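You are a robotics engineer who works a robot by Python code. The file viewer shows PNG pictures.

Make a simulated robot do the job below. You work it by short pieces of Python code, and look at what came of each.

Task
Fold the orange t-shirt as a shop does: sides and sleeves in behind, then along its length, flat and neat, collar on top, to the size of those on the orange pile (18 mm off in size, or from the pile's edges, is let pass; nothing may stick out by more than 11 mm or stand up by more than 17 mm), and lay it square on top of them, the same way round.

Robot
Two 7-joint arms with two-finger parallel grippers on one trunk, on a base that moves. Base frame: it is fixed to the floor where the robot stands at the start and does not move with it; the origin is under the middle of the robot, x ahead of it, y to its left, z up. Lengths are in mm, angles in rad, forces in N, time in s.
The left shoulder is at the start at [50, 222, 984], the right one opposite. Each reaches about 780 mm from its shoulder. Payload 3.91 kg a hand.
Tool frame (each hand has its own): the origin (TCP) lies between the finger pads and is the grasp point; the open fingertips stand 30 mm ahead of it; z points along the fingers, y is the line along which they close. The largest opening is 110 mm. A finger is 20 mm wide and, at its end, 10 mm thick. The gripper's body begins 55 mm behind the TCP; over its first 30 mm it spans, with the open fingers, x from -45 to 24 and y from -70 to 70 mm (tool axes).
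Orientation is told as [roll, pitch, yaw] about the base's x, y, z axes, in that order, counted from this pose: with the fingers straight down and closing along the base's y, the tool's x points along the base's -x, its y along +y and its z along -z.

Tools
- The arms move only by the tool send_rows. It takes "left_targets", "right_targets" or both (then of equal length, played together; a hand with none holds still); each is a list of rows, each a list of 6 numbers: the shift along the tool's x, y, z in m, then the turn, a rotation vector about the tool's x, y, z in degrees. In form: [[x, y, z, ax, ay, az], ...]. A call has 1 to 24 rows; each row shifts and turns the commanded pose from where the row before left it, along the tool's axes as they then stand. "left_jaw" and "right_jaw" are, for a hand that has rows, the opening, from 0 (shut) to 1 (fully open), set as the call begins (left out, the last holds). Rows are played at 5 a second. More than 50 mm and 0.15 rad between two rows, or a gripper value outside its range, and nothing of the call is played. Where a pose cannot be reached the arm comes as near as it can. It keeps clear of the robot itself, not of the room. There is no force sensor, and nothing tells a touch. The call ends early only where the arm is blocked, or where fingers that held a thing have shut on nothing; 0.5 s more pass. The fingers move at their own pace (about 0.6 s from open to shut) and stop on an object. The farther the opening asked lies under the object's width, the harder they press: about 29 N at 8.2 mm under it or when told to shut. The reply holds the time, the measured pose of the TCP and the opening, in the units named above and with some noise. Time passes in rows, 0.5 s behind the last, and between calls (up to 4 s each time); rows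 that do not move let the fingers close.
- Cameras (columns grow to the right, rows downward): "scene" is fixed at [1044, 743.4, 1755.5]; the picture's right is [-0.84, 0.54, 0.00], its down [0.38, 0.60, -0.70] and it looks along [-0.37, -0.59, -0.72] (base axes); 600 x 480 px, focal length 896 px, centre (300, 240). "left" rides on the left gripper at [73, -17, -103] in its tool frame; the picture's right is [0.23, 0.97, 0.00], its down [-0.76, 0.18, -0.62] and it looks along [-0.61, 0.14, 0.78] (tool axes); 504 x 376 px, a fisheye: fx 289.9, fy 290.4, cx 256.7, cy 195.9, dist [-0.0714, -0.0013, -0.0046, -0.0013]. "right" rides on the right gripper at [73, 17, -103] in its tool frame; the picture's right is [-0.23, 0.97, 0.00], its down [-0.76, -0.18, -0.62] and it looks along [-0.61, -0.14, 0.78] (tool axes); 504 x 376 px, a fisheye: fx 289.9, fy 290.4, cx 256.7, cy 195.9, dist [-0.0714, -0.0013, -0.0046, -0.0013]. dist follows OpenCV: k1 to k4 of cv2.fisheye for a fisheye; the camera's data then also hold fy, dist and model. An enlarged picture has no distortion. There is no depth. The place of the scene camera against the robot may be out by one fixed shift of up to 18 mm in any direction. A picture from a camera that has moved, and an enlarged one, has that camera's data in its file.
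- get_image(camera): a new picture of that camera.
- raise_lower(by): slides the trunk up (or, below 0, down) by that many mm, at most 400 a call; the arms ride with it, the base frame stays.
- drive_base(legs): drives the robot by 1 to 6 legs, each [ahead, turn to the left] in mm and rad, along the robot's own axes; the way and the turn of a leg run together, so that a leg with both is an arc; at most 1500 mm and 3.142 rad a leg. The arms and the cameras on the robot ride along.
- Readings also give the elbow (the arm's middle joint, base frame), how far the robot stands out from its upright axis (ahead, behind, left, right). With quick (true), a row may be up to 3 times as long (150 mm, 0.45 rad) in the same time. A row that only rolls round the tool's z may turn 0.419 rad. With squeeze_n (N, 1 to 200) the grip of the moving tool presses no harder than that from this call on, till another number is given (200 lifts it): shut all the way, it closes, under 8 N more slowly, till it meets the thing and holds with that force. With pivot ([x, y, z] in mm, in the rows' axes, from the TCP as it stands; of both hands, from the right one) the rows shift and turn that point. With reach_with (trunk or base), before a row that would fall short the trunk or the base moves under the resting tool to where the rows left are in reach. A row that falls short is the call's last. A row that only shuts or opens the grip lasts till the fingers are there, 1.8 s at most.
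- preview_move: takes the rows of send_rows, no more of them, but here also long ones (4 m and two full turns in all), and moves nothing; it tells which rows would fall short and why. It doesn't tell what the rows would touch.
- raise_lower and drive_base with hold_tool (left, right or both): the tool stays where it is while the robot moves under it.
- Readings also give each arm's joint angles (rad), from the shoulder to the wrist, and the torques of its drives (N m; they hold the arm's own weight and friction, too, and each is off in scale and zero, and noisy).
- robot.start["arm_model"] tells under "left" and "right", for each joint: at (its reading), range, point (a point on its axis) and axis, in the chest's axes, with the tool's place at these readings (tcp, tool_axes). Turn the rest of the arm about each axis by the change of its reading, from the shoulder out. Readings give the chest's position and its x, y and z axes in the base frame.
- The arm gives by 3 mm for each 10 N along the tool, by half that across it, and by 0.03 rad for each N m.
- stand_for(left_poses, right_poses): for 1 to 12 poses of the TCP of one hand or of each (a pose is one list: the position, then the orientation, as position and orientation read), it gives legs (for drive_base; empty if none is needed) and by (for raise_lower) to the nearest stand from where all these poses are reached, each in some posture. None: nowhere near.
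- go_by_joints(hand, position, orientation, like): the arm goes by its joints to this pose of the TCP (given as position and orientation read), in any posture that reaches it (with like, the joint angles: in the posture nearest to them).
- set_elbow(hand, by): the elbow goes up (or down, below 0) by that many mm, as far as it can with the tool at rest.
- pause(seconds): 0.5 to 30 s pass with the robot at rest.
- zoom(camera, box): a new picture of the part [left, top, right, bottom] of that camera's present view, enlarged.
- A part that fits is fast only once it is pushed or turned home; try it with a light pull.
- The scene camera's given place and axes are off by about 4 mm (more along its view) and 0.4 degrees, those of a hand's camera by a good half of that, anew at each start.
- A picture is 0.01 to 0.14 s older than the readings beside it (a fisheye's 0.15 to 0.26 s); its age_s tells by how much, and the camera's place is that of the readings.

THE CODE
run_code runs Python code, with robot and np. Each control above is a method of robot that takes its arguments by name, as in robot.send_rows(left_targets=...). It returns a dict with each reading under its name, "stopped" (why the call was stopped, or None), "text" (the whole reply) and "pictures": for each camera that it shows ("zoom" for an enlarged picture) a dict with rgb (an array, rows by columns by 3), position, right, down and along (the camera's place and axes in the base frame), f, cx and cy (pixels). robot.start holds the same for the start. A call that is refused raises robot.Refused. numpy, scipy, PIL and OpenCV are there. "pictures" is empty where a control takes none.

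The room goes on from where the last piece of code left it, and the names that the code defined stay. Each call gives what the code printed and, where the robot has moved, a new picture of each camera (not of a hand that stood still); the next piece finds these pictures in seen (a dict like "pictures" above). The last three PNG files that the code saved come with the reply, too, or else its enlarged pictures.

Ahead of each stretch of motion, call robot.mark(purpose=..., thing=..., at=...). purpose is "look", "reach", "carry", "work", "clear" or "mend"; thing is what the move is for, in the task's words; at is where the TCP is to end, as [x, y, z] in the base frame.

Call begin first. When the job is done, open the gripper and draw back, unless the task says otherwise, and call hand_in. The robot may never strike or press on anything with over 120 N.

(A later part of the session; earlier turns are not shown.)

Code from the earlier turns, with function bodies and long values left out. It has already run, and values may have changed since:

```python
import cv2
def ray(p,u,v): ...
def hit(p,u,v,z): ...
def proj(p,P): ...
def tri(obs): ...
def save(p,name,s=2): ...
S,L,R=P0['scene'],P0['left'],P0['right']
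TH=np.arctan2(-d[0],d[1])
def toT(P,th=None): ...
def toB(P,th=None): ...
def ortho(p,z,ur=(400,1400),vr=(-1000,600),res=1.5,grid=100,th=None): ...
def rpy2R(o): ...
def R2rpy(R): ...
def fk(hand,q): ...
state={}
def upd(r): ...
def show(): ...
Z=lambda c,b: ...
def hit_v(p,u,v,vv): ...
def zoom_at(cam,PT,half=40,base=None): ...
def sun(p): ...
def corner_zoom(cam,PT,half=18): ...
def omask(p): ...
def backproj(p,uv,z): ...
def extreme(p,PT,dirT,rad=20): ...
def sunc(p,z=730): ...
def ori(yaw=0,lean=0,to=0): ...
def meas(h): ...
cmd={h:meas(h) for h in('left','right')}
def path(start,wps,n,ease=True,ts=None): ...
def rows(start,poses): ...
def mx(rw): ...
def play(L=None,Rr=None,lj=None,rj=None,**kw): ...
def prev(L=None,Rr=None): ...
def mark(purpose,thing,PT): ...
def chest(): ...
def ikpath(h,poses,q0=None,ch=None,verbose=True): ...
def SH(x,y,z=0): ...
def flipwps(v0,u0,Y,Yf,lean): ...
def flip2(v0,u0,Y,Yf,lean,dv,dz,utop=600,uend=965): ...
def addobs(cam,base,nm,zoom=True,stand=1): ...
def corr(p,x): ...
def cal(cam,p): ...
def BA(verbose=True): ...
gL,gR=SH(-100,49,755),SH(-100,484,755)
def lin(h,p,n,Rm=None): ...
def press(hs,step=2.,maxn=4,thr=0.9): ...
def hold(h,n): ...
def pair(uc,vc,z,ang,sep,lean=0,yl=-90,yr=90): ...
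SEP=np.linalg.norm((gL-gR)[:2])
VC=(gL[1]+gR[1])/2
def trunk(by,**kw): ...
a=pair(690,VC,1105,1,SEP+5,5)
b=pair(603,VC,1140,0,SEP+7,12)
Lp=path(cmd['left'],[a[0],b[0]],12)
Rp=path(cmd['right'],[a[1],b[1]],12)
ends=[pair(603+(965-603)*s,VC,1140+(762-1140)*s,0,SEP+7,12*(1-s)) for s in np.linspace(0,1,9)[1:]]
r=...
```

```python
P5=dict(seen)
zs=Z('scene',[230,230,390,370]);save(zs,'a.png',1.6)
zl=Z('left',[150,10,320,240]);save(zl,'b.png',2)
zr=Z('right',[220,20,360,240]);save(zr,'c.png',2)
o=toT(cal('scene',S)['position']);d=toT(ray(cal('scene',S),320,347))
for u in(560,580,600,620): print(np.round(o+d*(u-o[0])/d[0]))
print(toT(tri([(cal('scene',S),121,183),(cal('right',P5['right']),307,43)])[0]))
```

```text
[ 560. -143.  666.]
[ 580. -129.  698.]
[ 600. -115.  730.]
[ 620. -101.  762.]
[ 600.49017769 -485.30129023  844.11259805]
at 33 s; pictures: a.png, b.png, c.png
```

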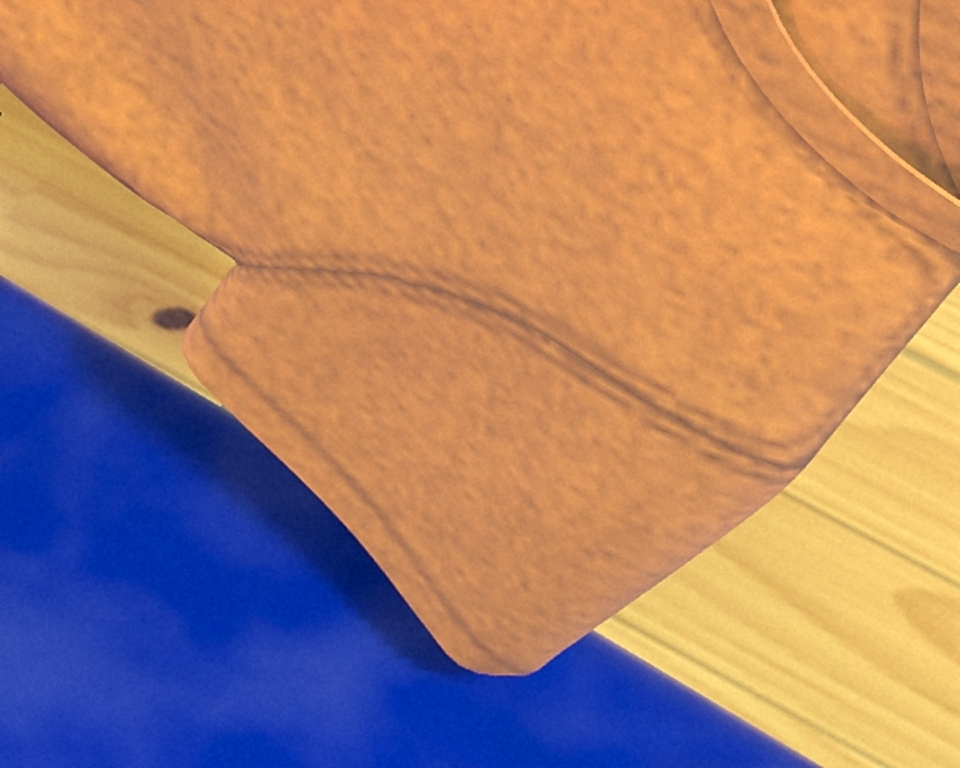

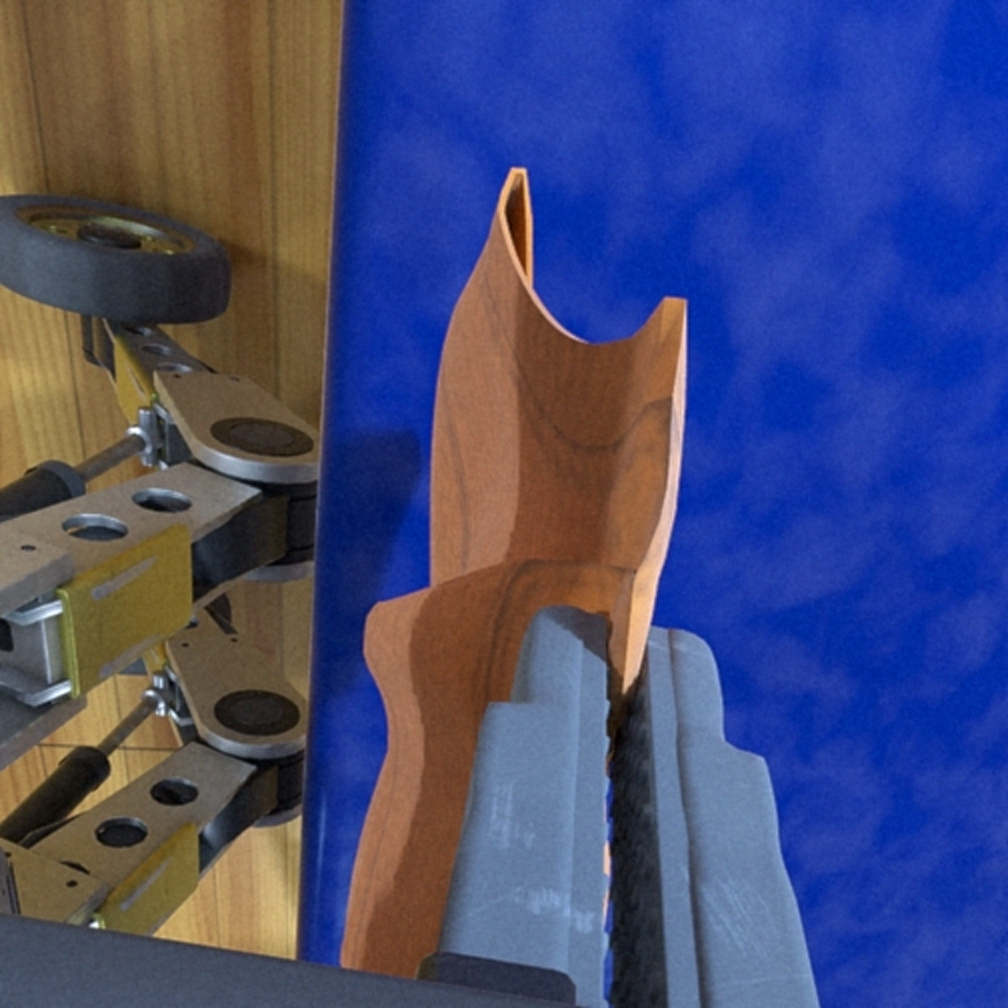

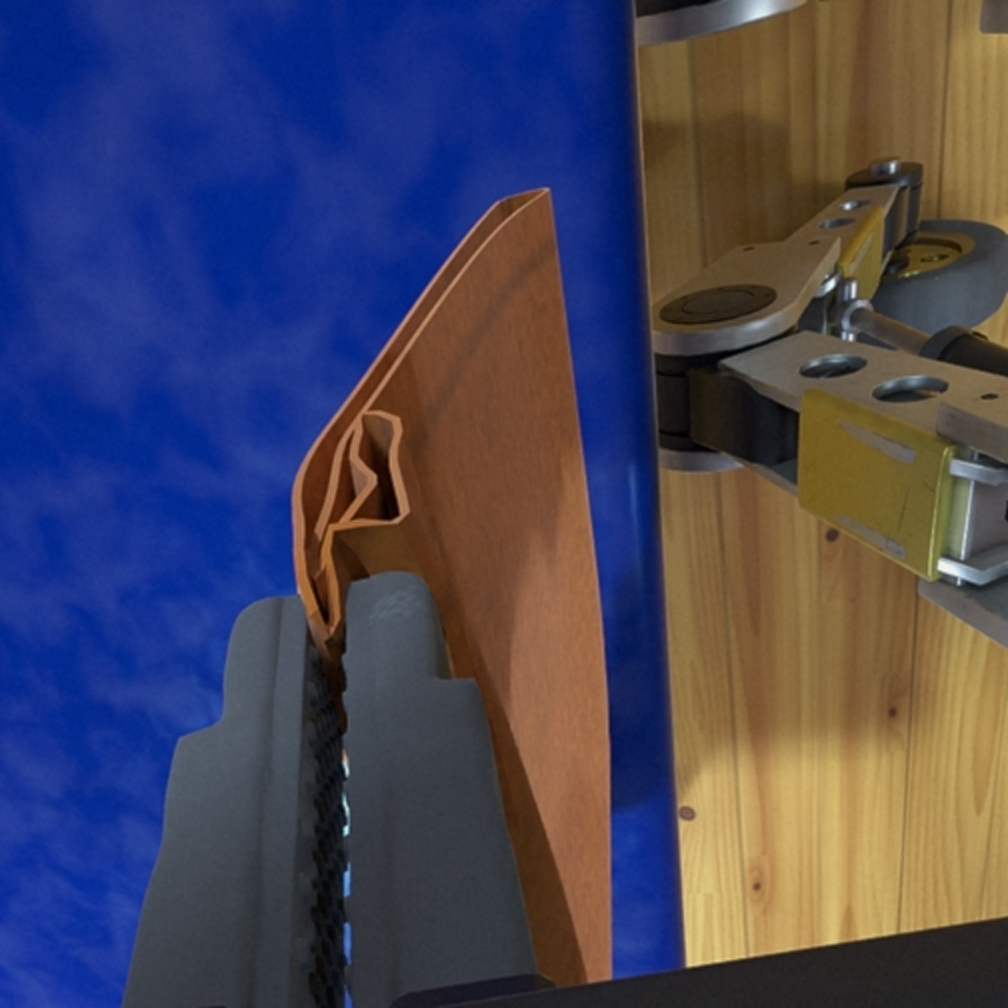

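```python
prof=[(598,1151,12),(618,1137,11),(692,1062,8),(790,962,4),(885,862,0),(938,802,-3),(968,767,-5)]
W=[pair(u,VC,z,0,SEP+7,l) for u,z,l in prof]
ts=[0,1.2,2.6,6.5,11,15.5,18.5,21]
Lp=path(cmd['left'],[w[0] for w in W],24,ease=False,ts=ts);Rp=path(cmd['right'],[w[1] for w in W],24,ease=False,ts=ts)
print(mx(rows(cmd['left'],Lp)))
r=prev(Lp,Rp)
if 'every row' in r['text']: r=play(Lp,Rp)
```

```text
(np.float64(27.9), np.float64(0.015))
right hand would fall short: row 1, 24 (row 1: the arm would meet the robot's body; short by 11.0 mm and 0.0 rad; the last pose is in reach with the trunk moved by -50.0 mm; with reach_with the robot looks for a place from which the rows are in reach)
at 33 s; pictures: scene
```

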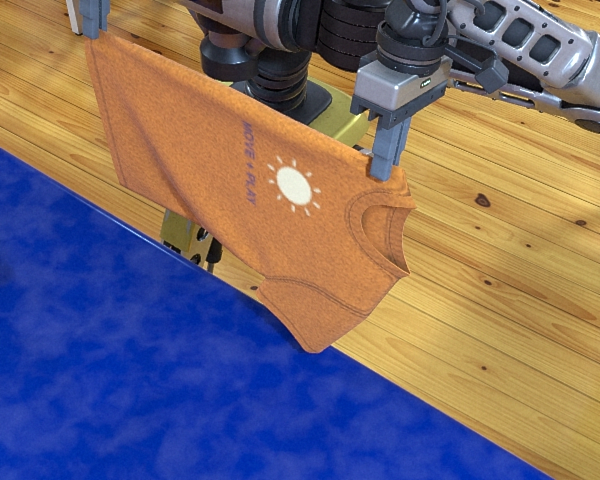

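```python
zs=Z('scene',[230,230,390,370]);save(zs,'a.png',1.6)
zl=Z('left',[150,10,320,240]);save(zl,'b.png',1.5)
zr=Z('right',[220,20,360,240]);save(zr,'c.png',1.5)
prof=[(607,1150,10),(624,1138,9),(694,1062,7),(790,962,4),(885,862,1),(938,802,0),(968,767,0)]
W=[pair(u,VC,z,0,SEP+7,l) for u,z,l in prof]
Lp=path(cmd['left'],[w[0] for w in W],24,ease=False,ts=ts);Rp=path(cmd['right'],[w[1] for w in W],24,ease=False,ts=ts)
r=prev(Lp,Rp)
```

```text
every row is in reach
at 33 s; pictures: scene, a.png, b.png, c.png
```

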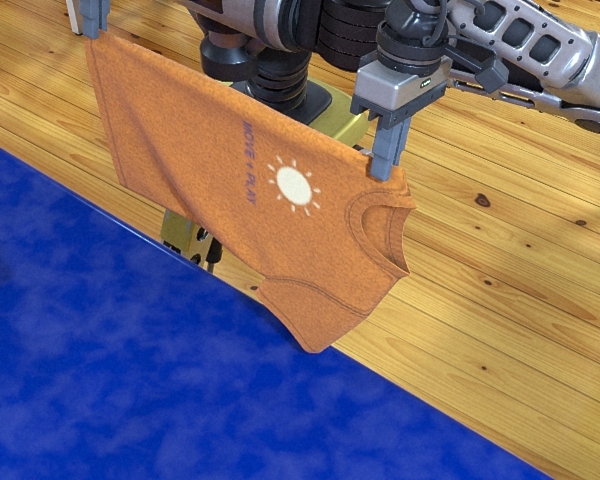

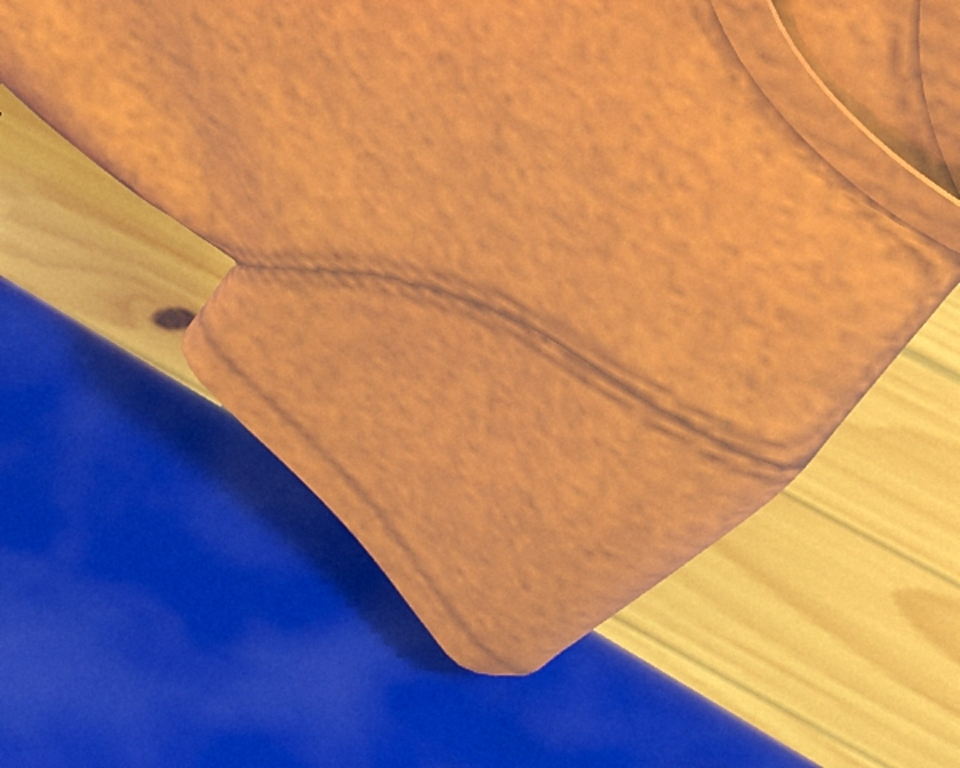

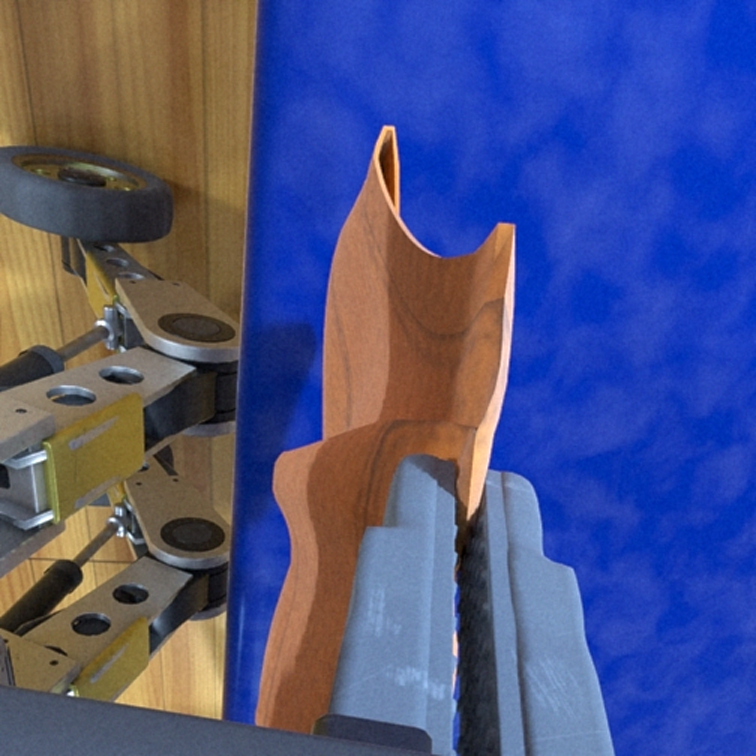

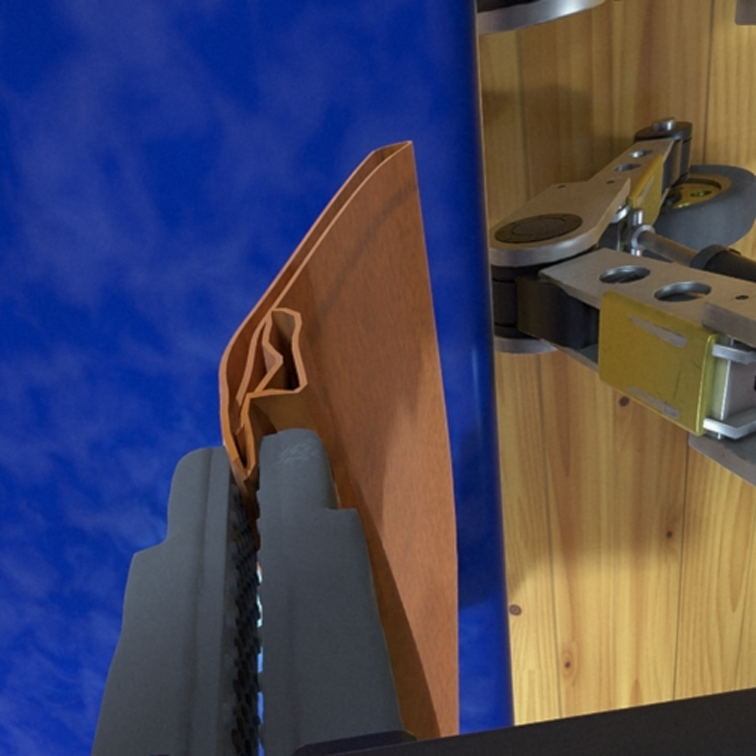

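```python
r=play(Lp,Rp)
```

```text
left T [968.1 -35.  767.4] err [ 0.1 -0.   0.4] ang 0.31 w 4.0 tq [14.53, 3.55, 3.09, 2.01, -0.15, -0.06, 0.07]
right T [ 968.9 -477.1  765.6] err [ 0.9 -0.2 -1.4] ang 0.44 w 3.3 tq [14.37, -0.12, 3.5, -1.66, -0.24, -0.3, -0.05]
at 39 s; pictures: scene, right, left
```

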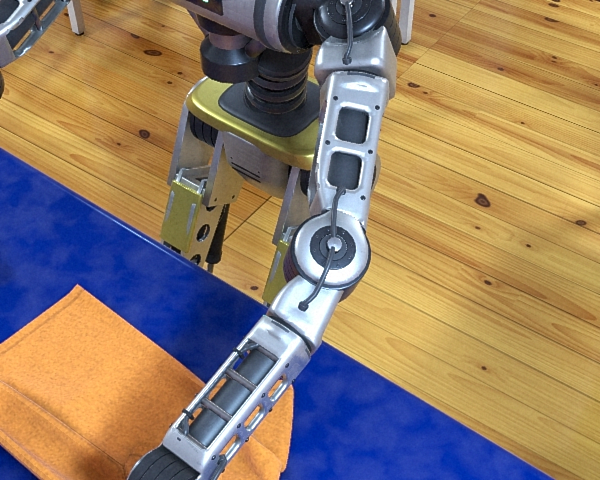

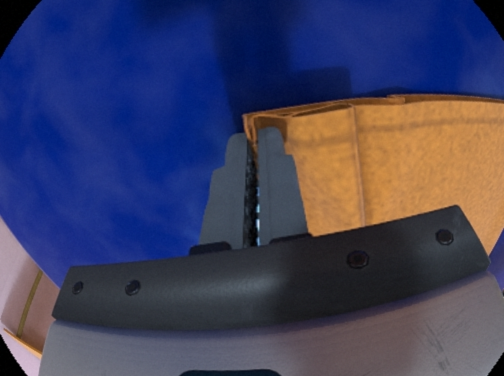

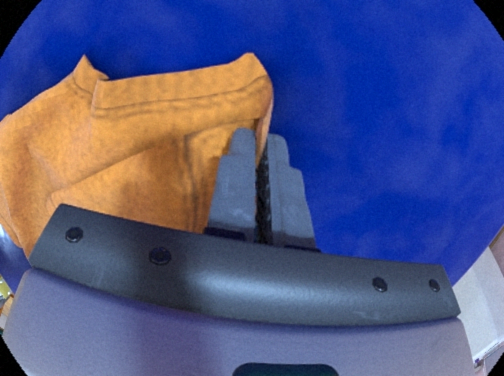

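```python
P6=dict(seen)
save(Z('left',[0,20,290,290]),'a.png',2)
save(Z('right',[220,30,504,260]),'b.png',2)
save(Z('scene',[0,240,320,480]),'c.png',1.8)
print(backproj(cal('scene',S),[77,285],726))
```

```text
[[ 727.44916598 -482.15429842  726.        ]]
at 40 s; pictures: a.png, b.png, c.png
```

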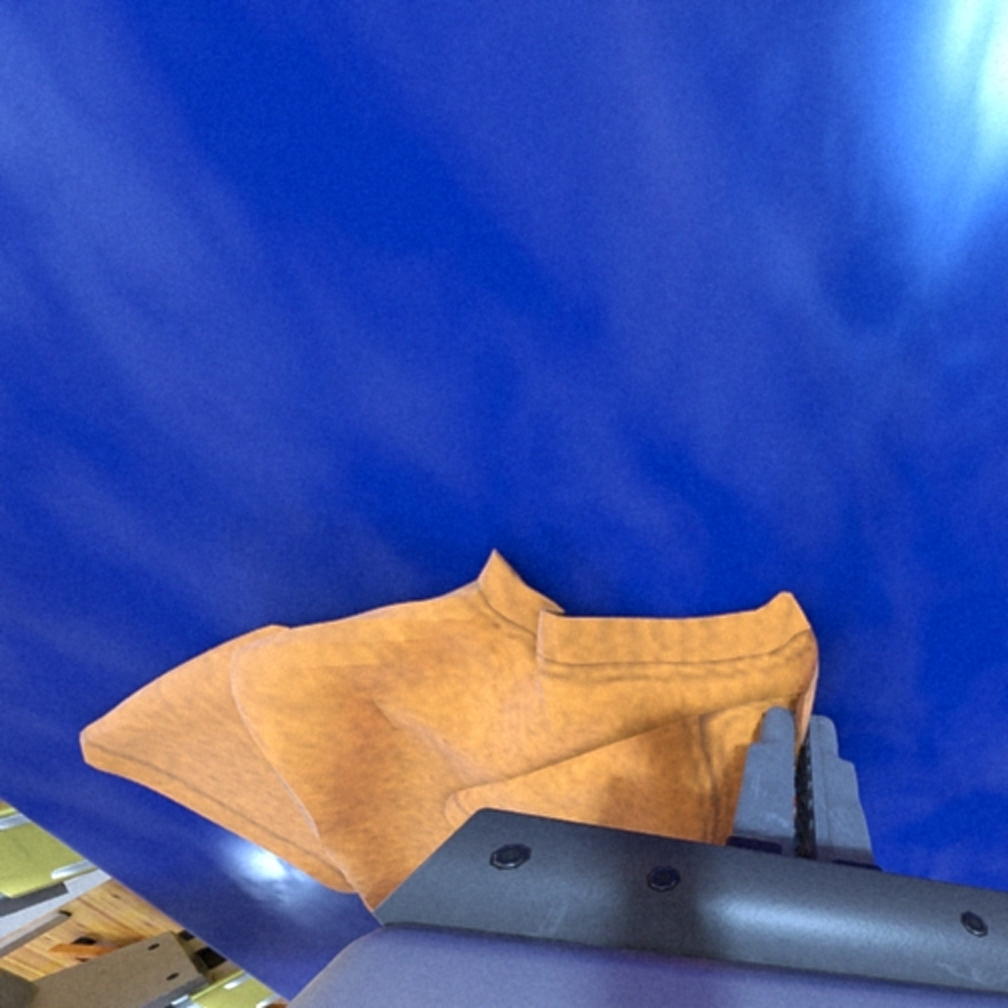

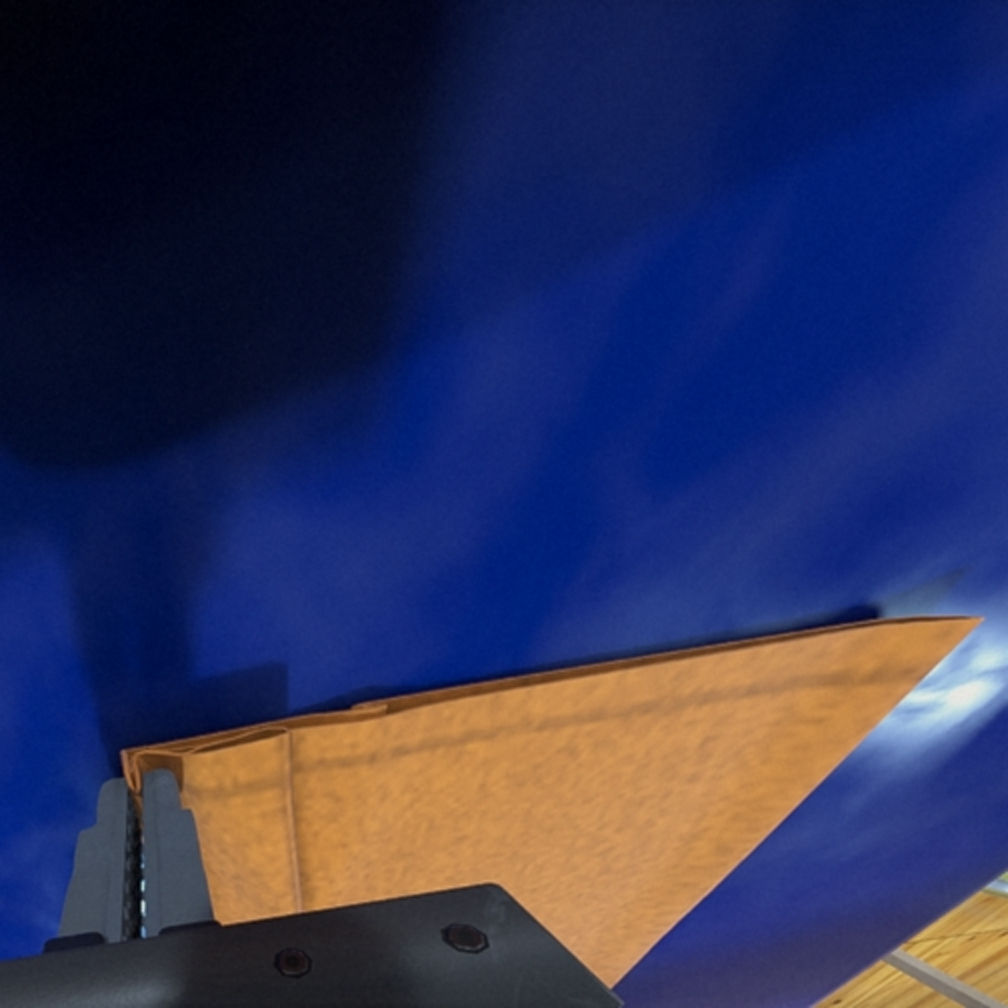

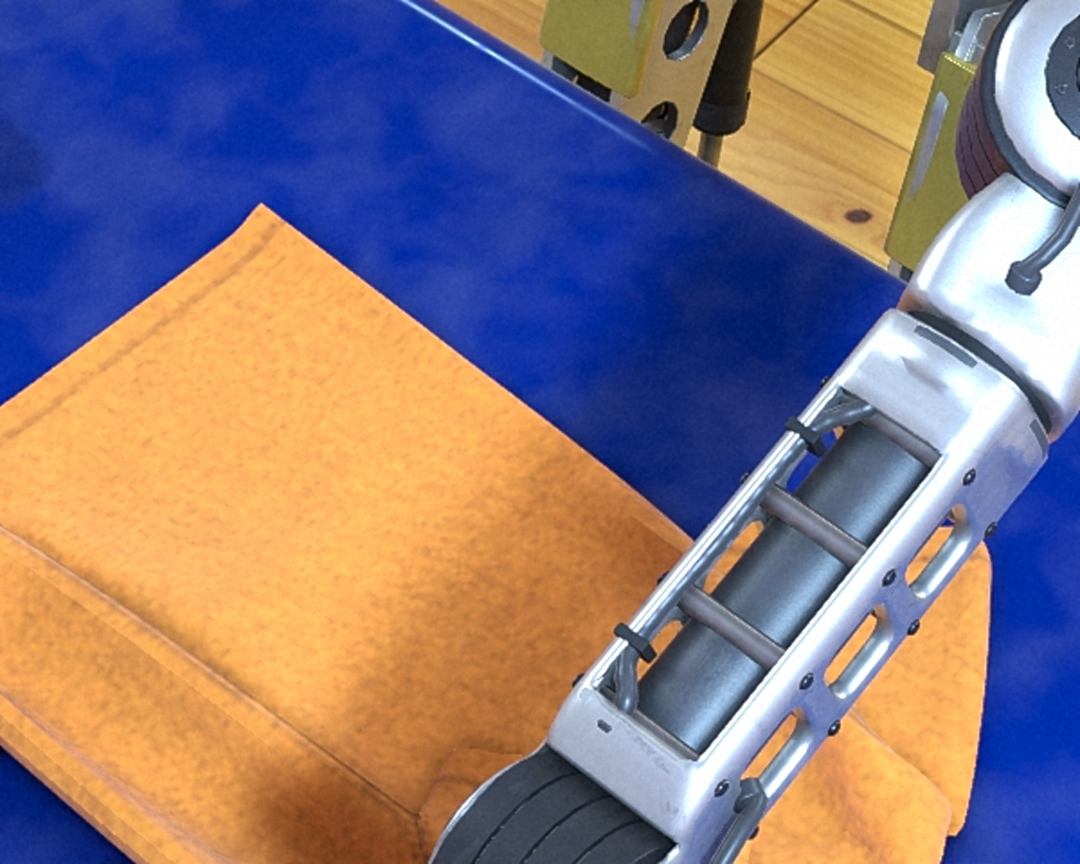

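```python
zl=cal('left',Z('left',[0,20,290,290]));zr=cal('right',Z('right',[220,30,504,260]));zs=cal('scene',Z('scene',[0,240,320,480]))
k=dict(ur=(570,1020),vr=(-520,40),res=.8,grid=50)
save(np.hstack([ortho(zl,729,**k),ortho(zr,729,**k)]),'a.png',1)
save(ortho(zs,729,**k),'b.png',1.4)
save(Z('left',[0,40,160,200]),'c.png',2)
```

```text
at 40 s; pictures: a.png, b.png, c.png
```

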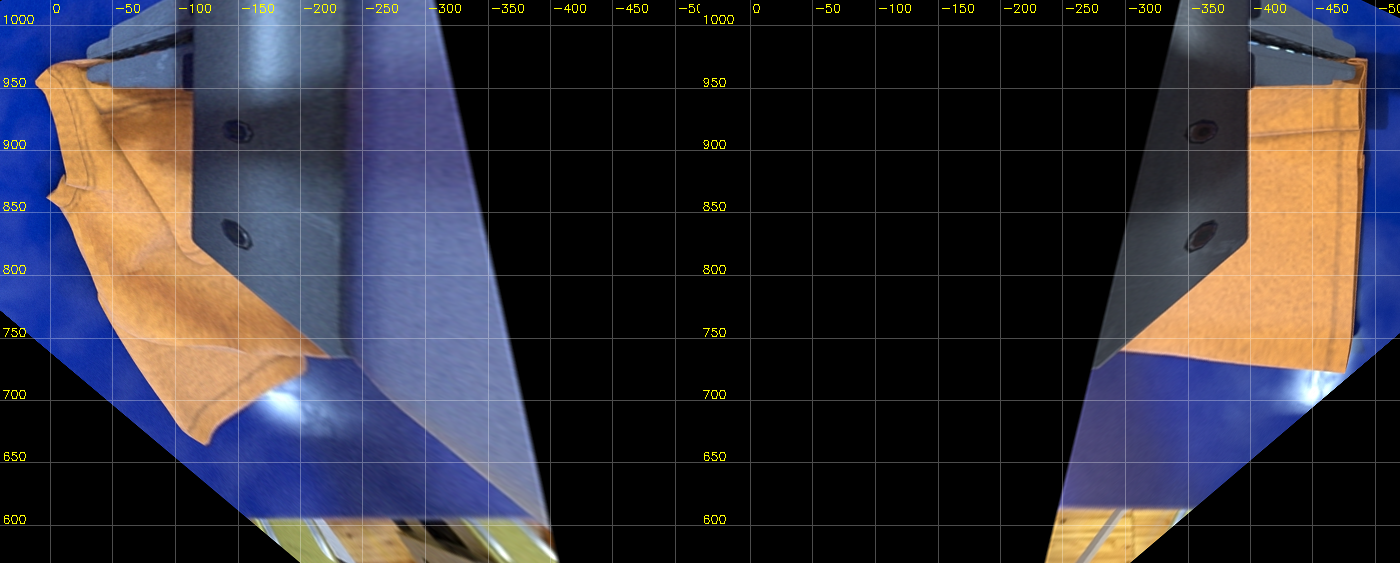

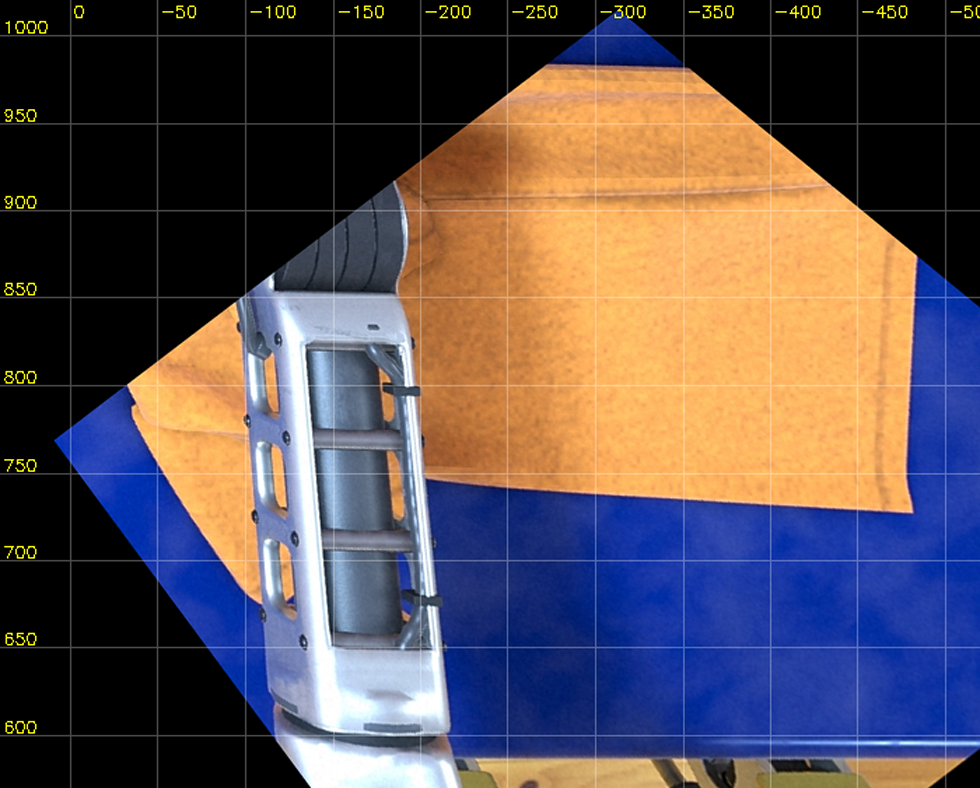

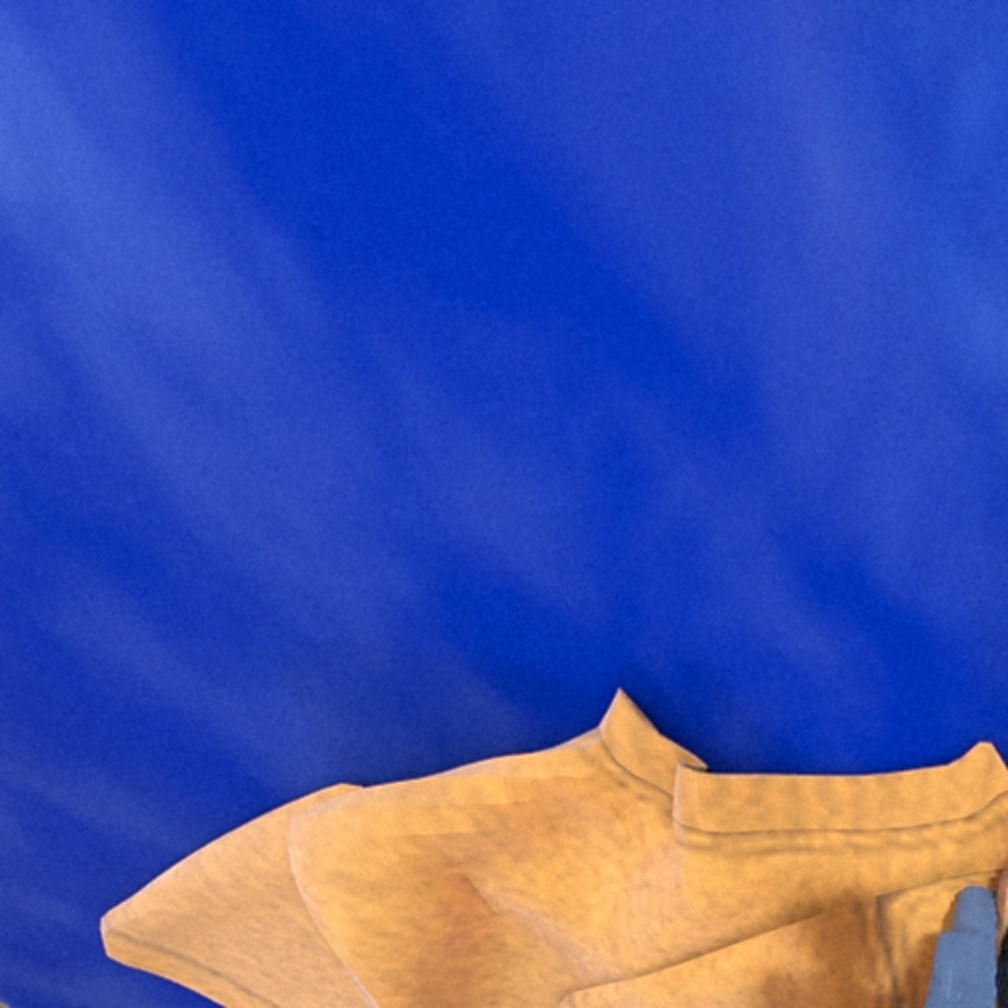

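```python
def drive(legs,**kw):
    old={h:(chest()[1].T@(cmd[h][0]-chest()[0]),chest()[1].T@cmd[h][1]) for h in cmd}
    r=upd(robot.drive_base(legs=legs,**kw));c,C=chest()
    for h in cmd:
        if not kw.get('hold_tool') in (h,'both'): cmd[h]=(c+C@old[h][0],C@old[h][1])
        print(h,np.round(meas(h)[0],1),np.round(meas(h)[0]-cmd[h][0],1),state[h+'_width'])
    b=state['robot x, y, heading'];print('base',np.round(toT([b[0],b[1],0])[:2],1),round(b[2]-TH,3))
    if r['stopped']:print(r['text'])
mark('mend','orange t-shirt',[1013,-35,767])
drive([[45,0]])
def maps(name='a.png',z=729,ur=(600,1080),vr=(-520,40),bl=[0,20,290,290],br=[220,30,504,260]):
    zl=cal('left',Z('left',bl));zr=cal('right',Z('right',br));k=dict(ur=ur,vr=vr,res=.8,grid=50)
    save(np.hstack([ortho(zl,z,**k),ortho(zr,z,**k)]),name,1)
maps()
```

```text
left [978.1 -34.9 767.3] [0.1 0.2 0.3] 4.0
right [ 978.4 -477.1  766.3] [ 0.6 -0.  -0.6] 3.3
base [ 413.  -403.3] 0.002
clock: 42.8
left_position: [929.7, 305.8, 767.3]
left_orientation: [0.002, 0.002, -1.222]
left_width: 4.0
left_joint angles: [1.086, 0.522, -1.138, 0.581, 1.192, -1.316, -1.557]
left_joint torques: [15.11, 3.03, 3.27, 2.01, -0.15, -0.02, 0.07]
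left_elbow: [674.0, 197.0, 1036.9]
right_position: [1083.1, -108.9, 766.3]
right_orientation: [0.005, 0.0, 1.929]
right_width: 3.3
right_joint angles: [1.279, -0.01, -1.845, 0.532, 1.656, -1.189, -1.011]
right_joint torques: [14.36, -0.39, 3.74, -1.23, -0.31, -0.23, 0.0]
right_elbow: [906.0, -309.0, 1064.0]
trunk travel left (down, up): [-396.0, 86.0]
robot x, y, heading: [527.1, -235.4, 0.355]
stands out: [620.0, 290.0, 470.0, 290.0]
chest position: [524.1, -236.1, 1154.0]
chest axes: [[0.9387, 0.3446, 0.0], [-0.3446, 0.9387, 0.0], [0.0, 0.0, 1.0]]
stopped in leg 1: the robot was blocked (the scanner: something stands in the base's way); the commanded pose is now the measured one
at 43 s; pictures: scene, right, left, a.png
```

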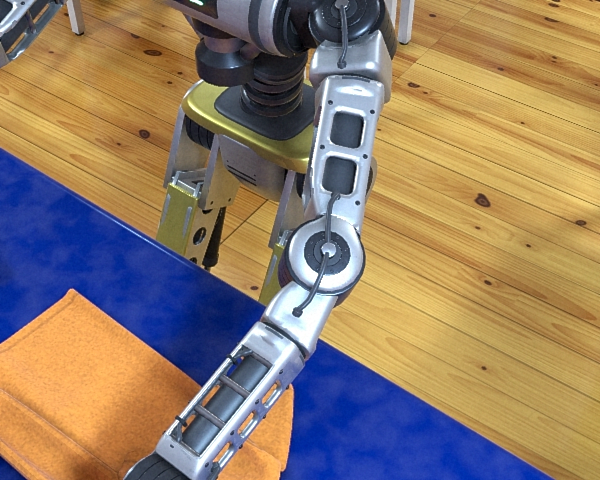

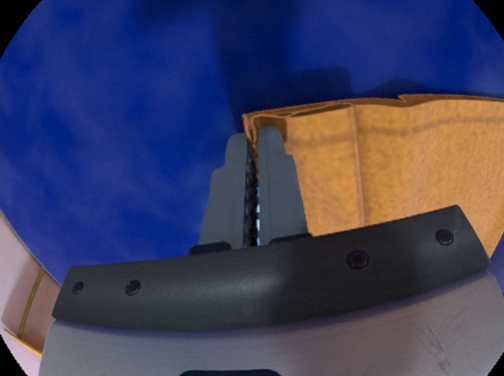

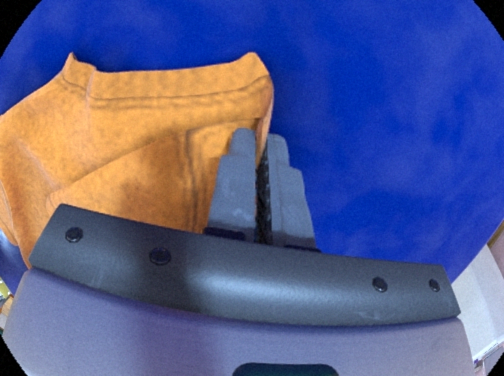

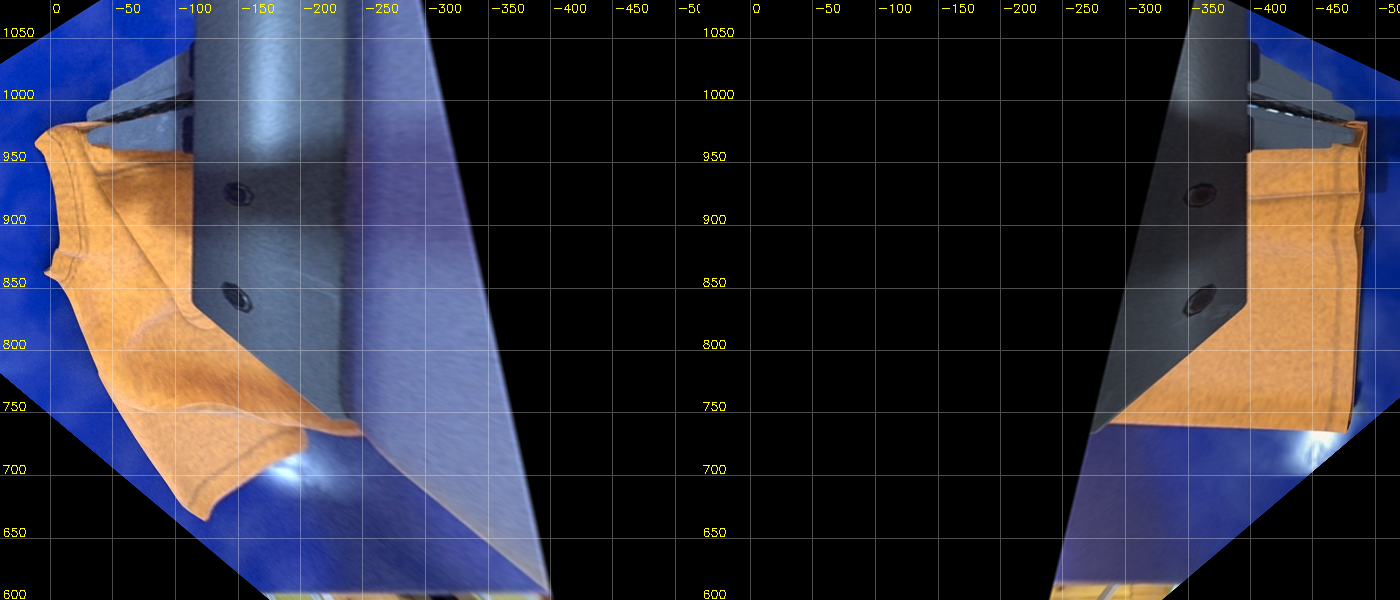

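```python
for h in cmd: cmd[h]=meas(h)
w=pair(1003,VC,768,0,SEP+7,9)
Lp=path(cmd['left'],[w[0]],5);Rp=path(cmd['right'],[w[1]],5)
r=prev(Lp,Rp)
if 'every row' in r['text']:
    mark('mend','orange t-shirt',w[0][0]);r=play(Lp,Rp);maps()
```

```text
every row is in reach
left T [1003.5  -35.4  768.5] err [ 0.5 -0.4  0.5] ang 0.23 w 4.0 tq [14.59, 2.94, 3.69, 1.6, -0.25, 0.11, 0.04]
right T [1004.  -476.5  768.4] err [1.  0.4 0.4] ang 0.32 w 3.3 tq [14.23, -0.22, 4.08, -0.95, -0.44, 0.06, -0.01]
at 45 s; pictures: scene, right, left, a.png
```

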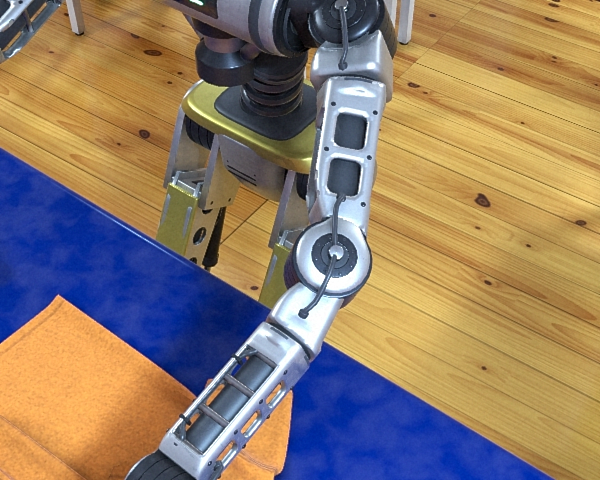

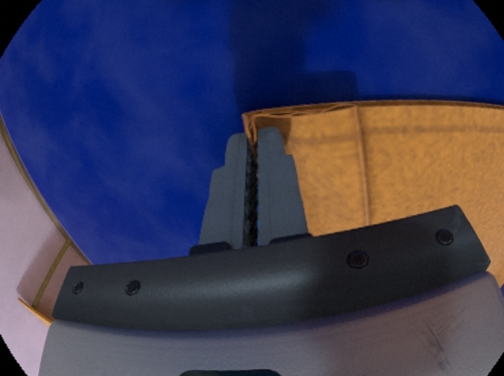

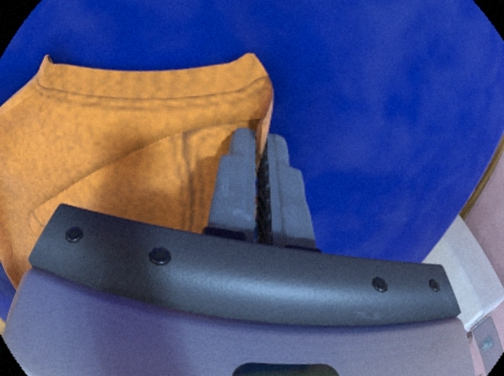

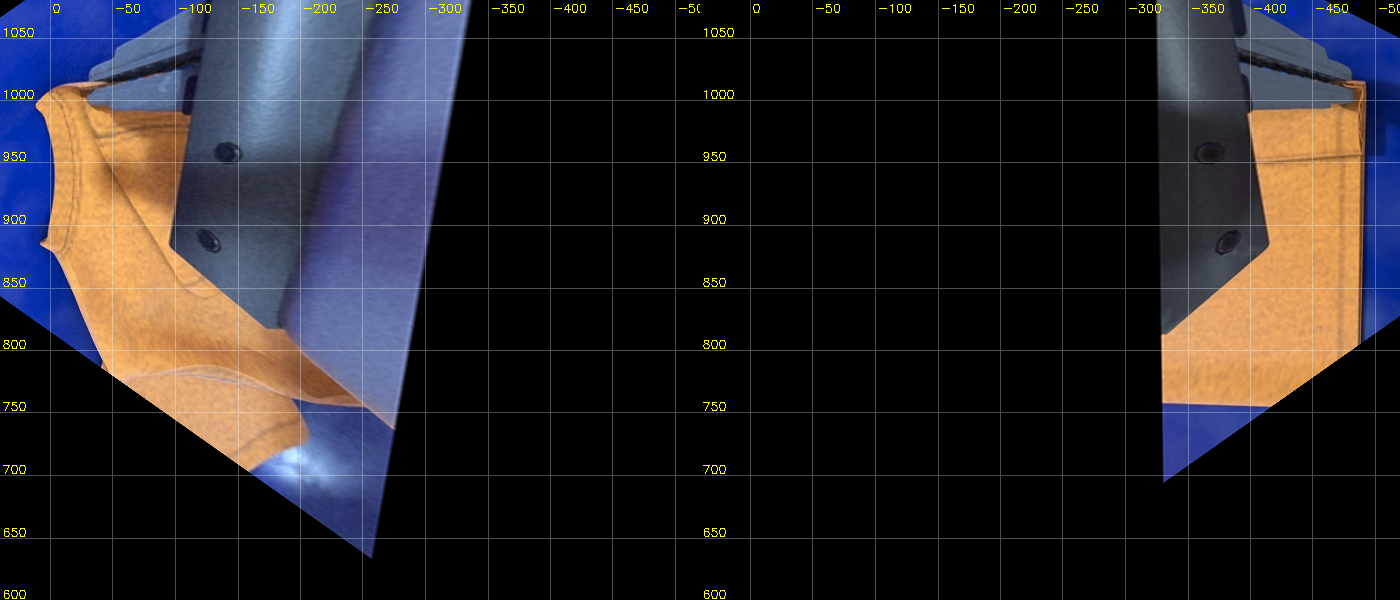

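```python
W=[pair(1008,VC,769,0,SEP+7,10),pair(1036,VC,773,0,SEP+7,17),pair(1040,VC,800,0,SEP+7,17),pair(985,VC,880,0,SEP+7,6)]
ts=[0,2,6,8,12]
Lp=path(cmd['left'],[w[0] for w in W],12,ease=False,ts=ts);Rp=path(cmd['right'],[w[1] for w in W],12,ease=False,ts=ts)
r=prev(Lp,Rp)
if 'every row' in r['text']:
    mark('clear','orange t-shirt',W[-1][0][0]);r=play(Lp,Rp,lj=26,rj=26)
```

```text
every row is in reach
left T [986.3 -35.  879.4] err [ 1.3 -0.  -0.6] ang 0.23 w 25.7 tq [14.79, 2.14, 5.26, 1.97, 0.09, -0.01, -0.04]
right T [ 985.6 -477.5  880.1] err [ 0.6 -0.6  0.1] ang 0.3 w 26.4 tq [13.75, -0.51, 7.02, -1.0, -0.11, -0.09, 0.02]
at 48 s; pictures: scene, right, left
```

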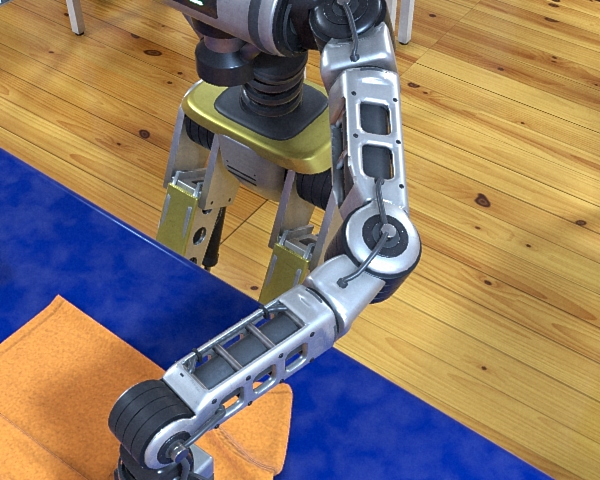

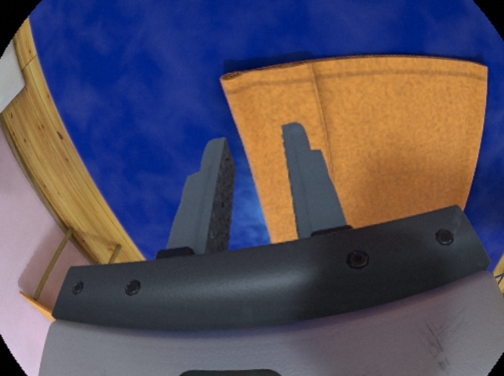

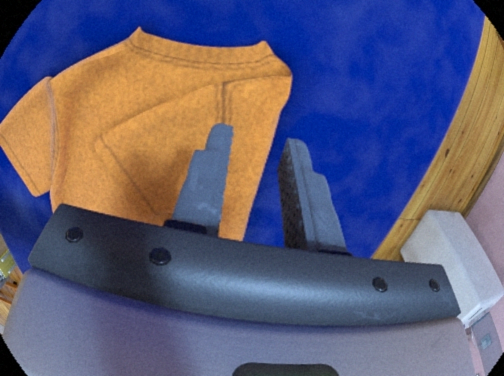

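```python
def mosaic(cams=('left','right','scene'),z=728,ur=(640,1080),vr=(-520,40),res=.6,grid=50,boxes=None):
    out=[]
    for cam in cams:
        acc=None
        if cam=='scene': bs=[[0,240,320,480]]
        else: bs=boxes or [[0,0,504,300],[0,10,270,250],[230,10,504,250],[120,0,390,250]]
        for b in bs:
            p=cal(cam,Z(cam,b));im=ortho(p,z,ur,vr,res,0)
            q=dict(p);q['rgb']=np.full_like(p['rgb'],255);m=cv2.erode(ortho(q,z,ur,vr,res,0)[...,0],np.ones((5,5)))>250
            if acc is None: acc=im
            else: acc[m]=im[m]
        out.append(acc)
    return out
def gridded(im,ur,vr,res,grid=50):
    ov=im.copy();us=np.arange(np.ceil(ur[0]/grid)*grid,ur[1],grid);vs=np.arange(np.ceil(vr[0]/grid)*grid,vr[1],grid)
    for u in us: r=int(round((ur[1]-u)/res));cv2.line(ov,(0,r),(im.shape[1],r),(255,255,255),1)
    for v in vs: c=int(round((vr[1]-v)/res));cv2.line(ov,(c,0),(c,im.shape[0]),(255,255,255),1)
    im=cv2.addWeighted(im,.72,ov,.28,0)
    for u in us: cv2.putText(im,str(int(u)),(2,int(round((ur[1]-u)/res))-2),0,.4,(255,255,0),1)
    for v in vs: cv2.putText(im,str(int(v)),(int(round((vr[1]-v)/res))+2,12),0,.4,(255,255,0),1)
    return im
def showmaps(cams=('left','right','scene'),z=728,ur=(640,1080),vr=(-520,40),res=.6,grid=50):
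    ms=mosaic(cams,z,ur,vr,res)
    for c,m in zip(cams,ms): save(gridded(m,ur,vr,res,grid),'m_'+c+'.png',1)
    return ms
ms=showmaps()
```

```text
at 48 s; pictures: m_left.png, m_right.png, m_scene.png
```

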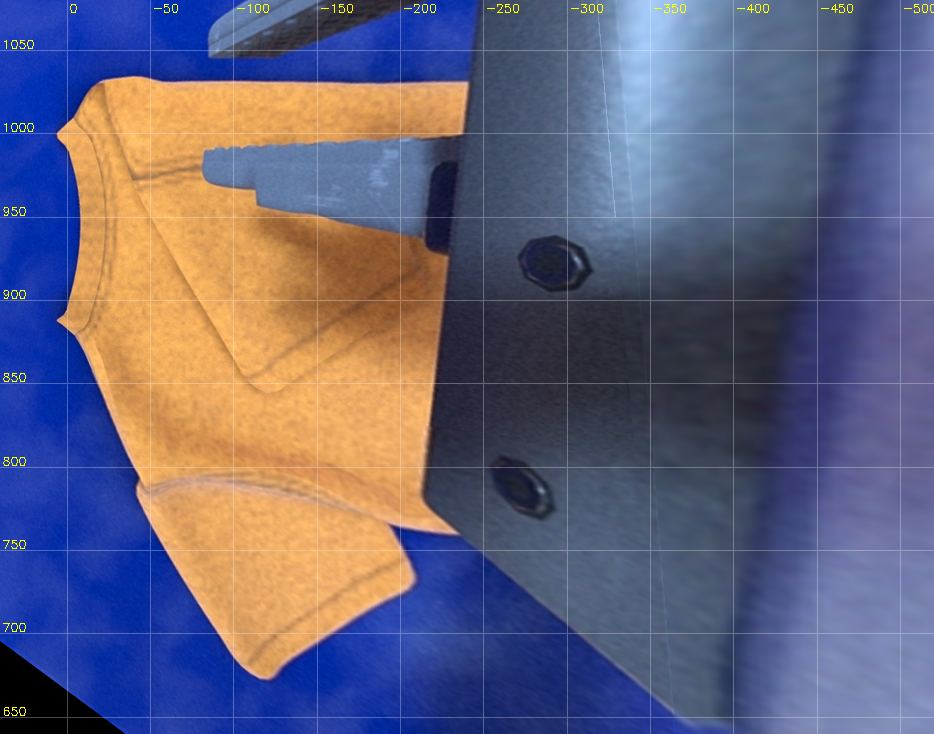

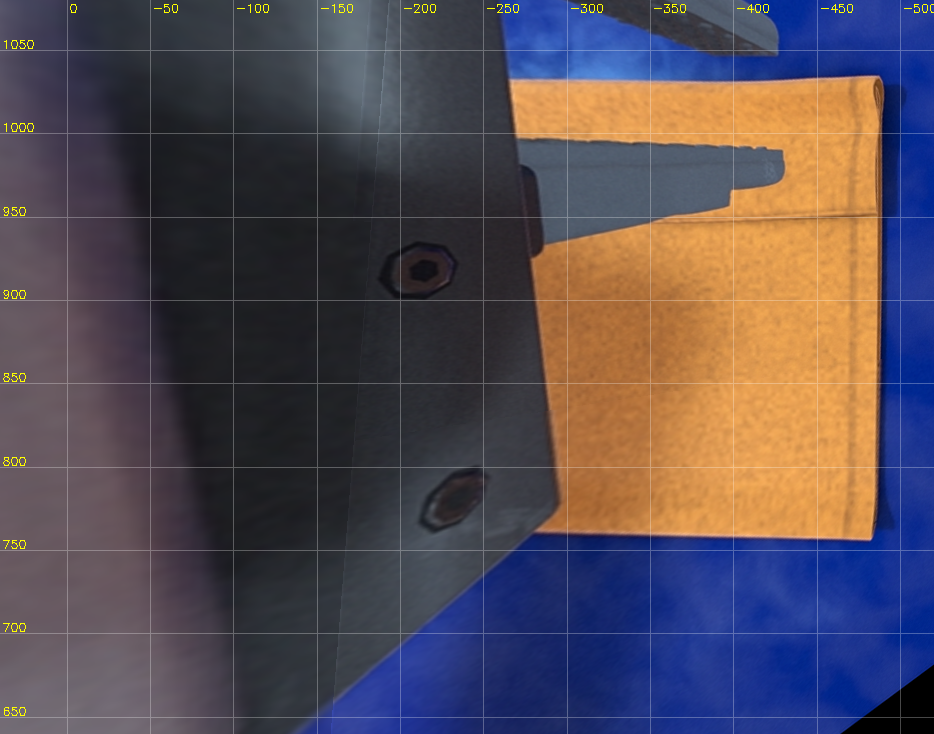

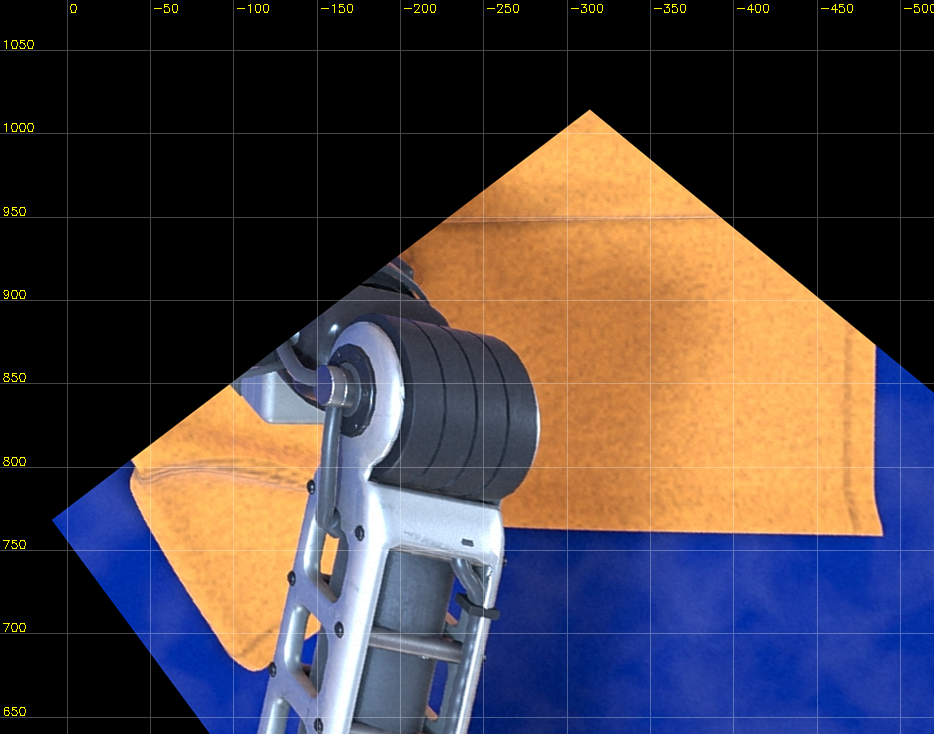

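```python
gL=np.array([695.,-119,755]);gR=np.array([780.,-469,755])
mark('reach','orange t-shirt',gL)
Lp=path(cmd['left'],[(gL+[40,12,75],ori(-90)),(gL+[0,0,20],ori(-90))],12);Rp=path(cmd['right'],[(gR+[30,0,70],ori(90)),(gR+[0,0,20],ori(90))],12)
print(mx(rows(cmd['left'],Lp)))
# look ahead along the drag and the fold, too
nl=[(np.array([625.,-119,765]),ori(-90)),(np.array([770.,-119,880]),ori(-90,-10)),(np.array([910.,-119,768]),ori(-90,-20))]
nr=[(np.array([710.,-469,765]),ori(90)),(np.array([765.,-469,795]),ori(90,-10)),(np.array([810.,-469,768]),ori(90,-25))]
r=prev(Lp+nl,Rp+nr)
if 'every row' in r['text']:
    r=play(Lp,Rp,lj=34,rj=34)
    a=ortho(cal('left',Z('left',[100,20,400,260])),727,ur=(620,860),vr=(-240,-20),res=.4,grid=20);b=ortho(cal('right',Z('right',[100,20,400,260])),727,ur=(680,920),vr=(-540,-380),res=.4,grid=20)
    save(np.hstack([a,b]),'a.png',1)
```

```text
(np.float64(34.3), np.float64(0.014))
every row is in reach
left T [ 695.7 -119.   774.9] err [ 0.7  0.  -0.1] ang 0.12 w 34.0 tq [5.61, 4.44, 4.42, 2.7, 0.03, 0.03, 0.0]
right T [ 780.8 -469.1  775.3] err [ 0.8 -0.1  0.3] ang 0.18 w 34.3 tq [10.73, 0.4, 7.35, 0.37, -0.11, -0.16, -0.07]
at 51 s; pictures: scene, right, left, a.png
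```

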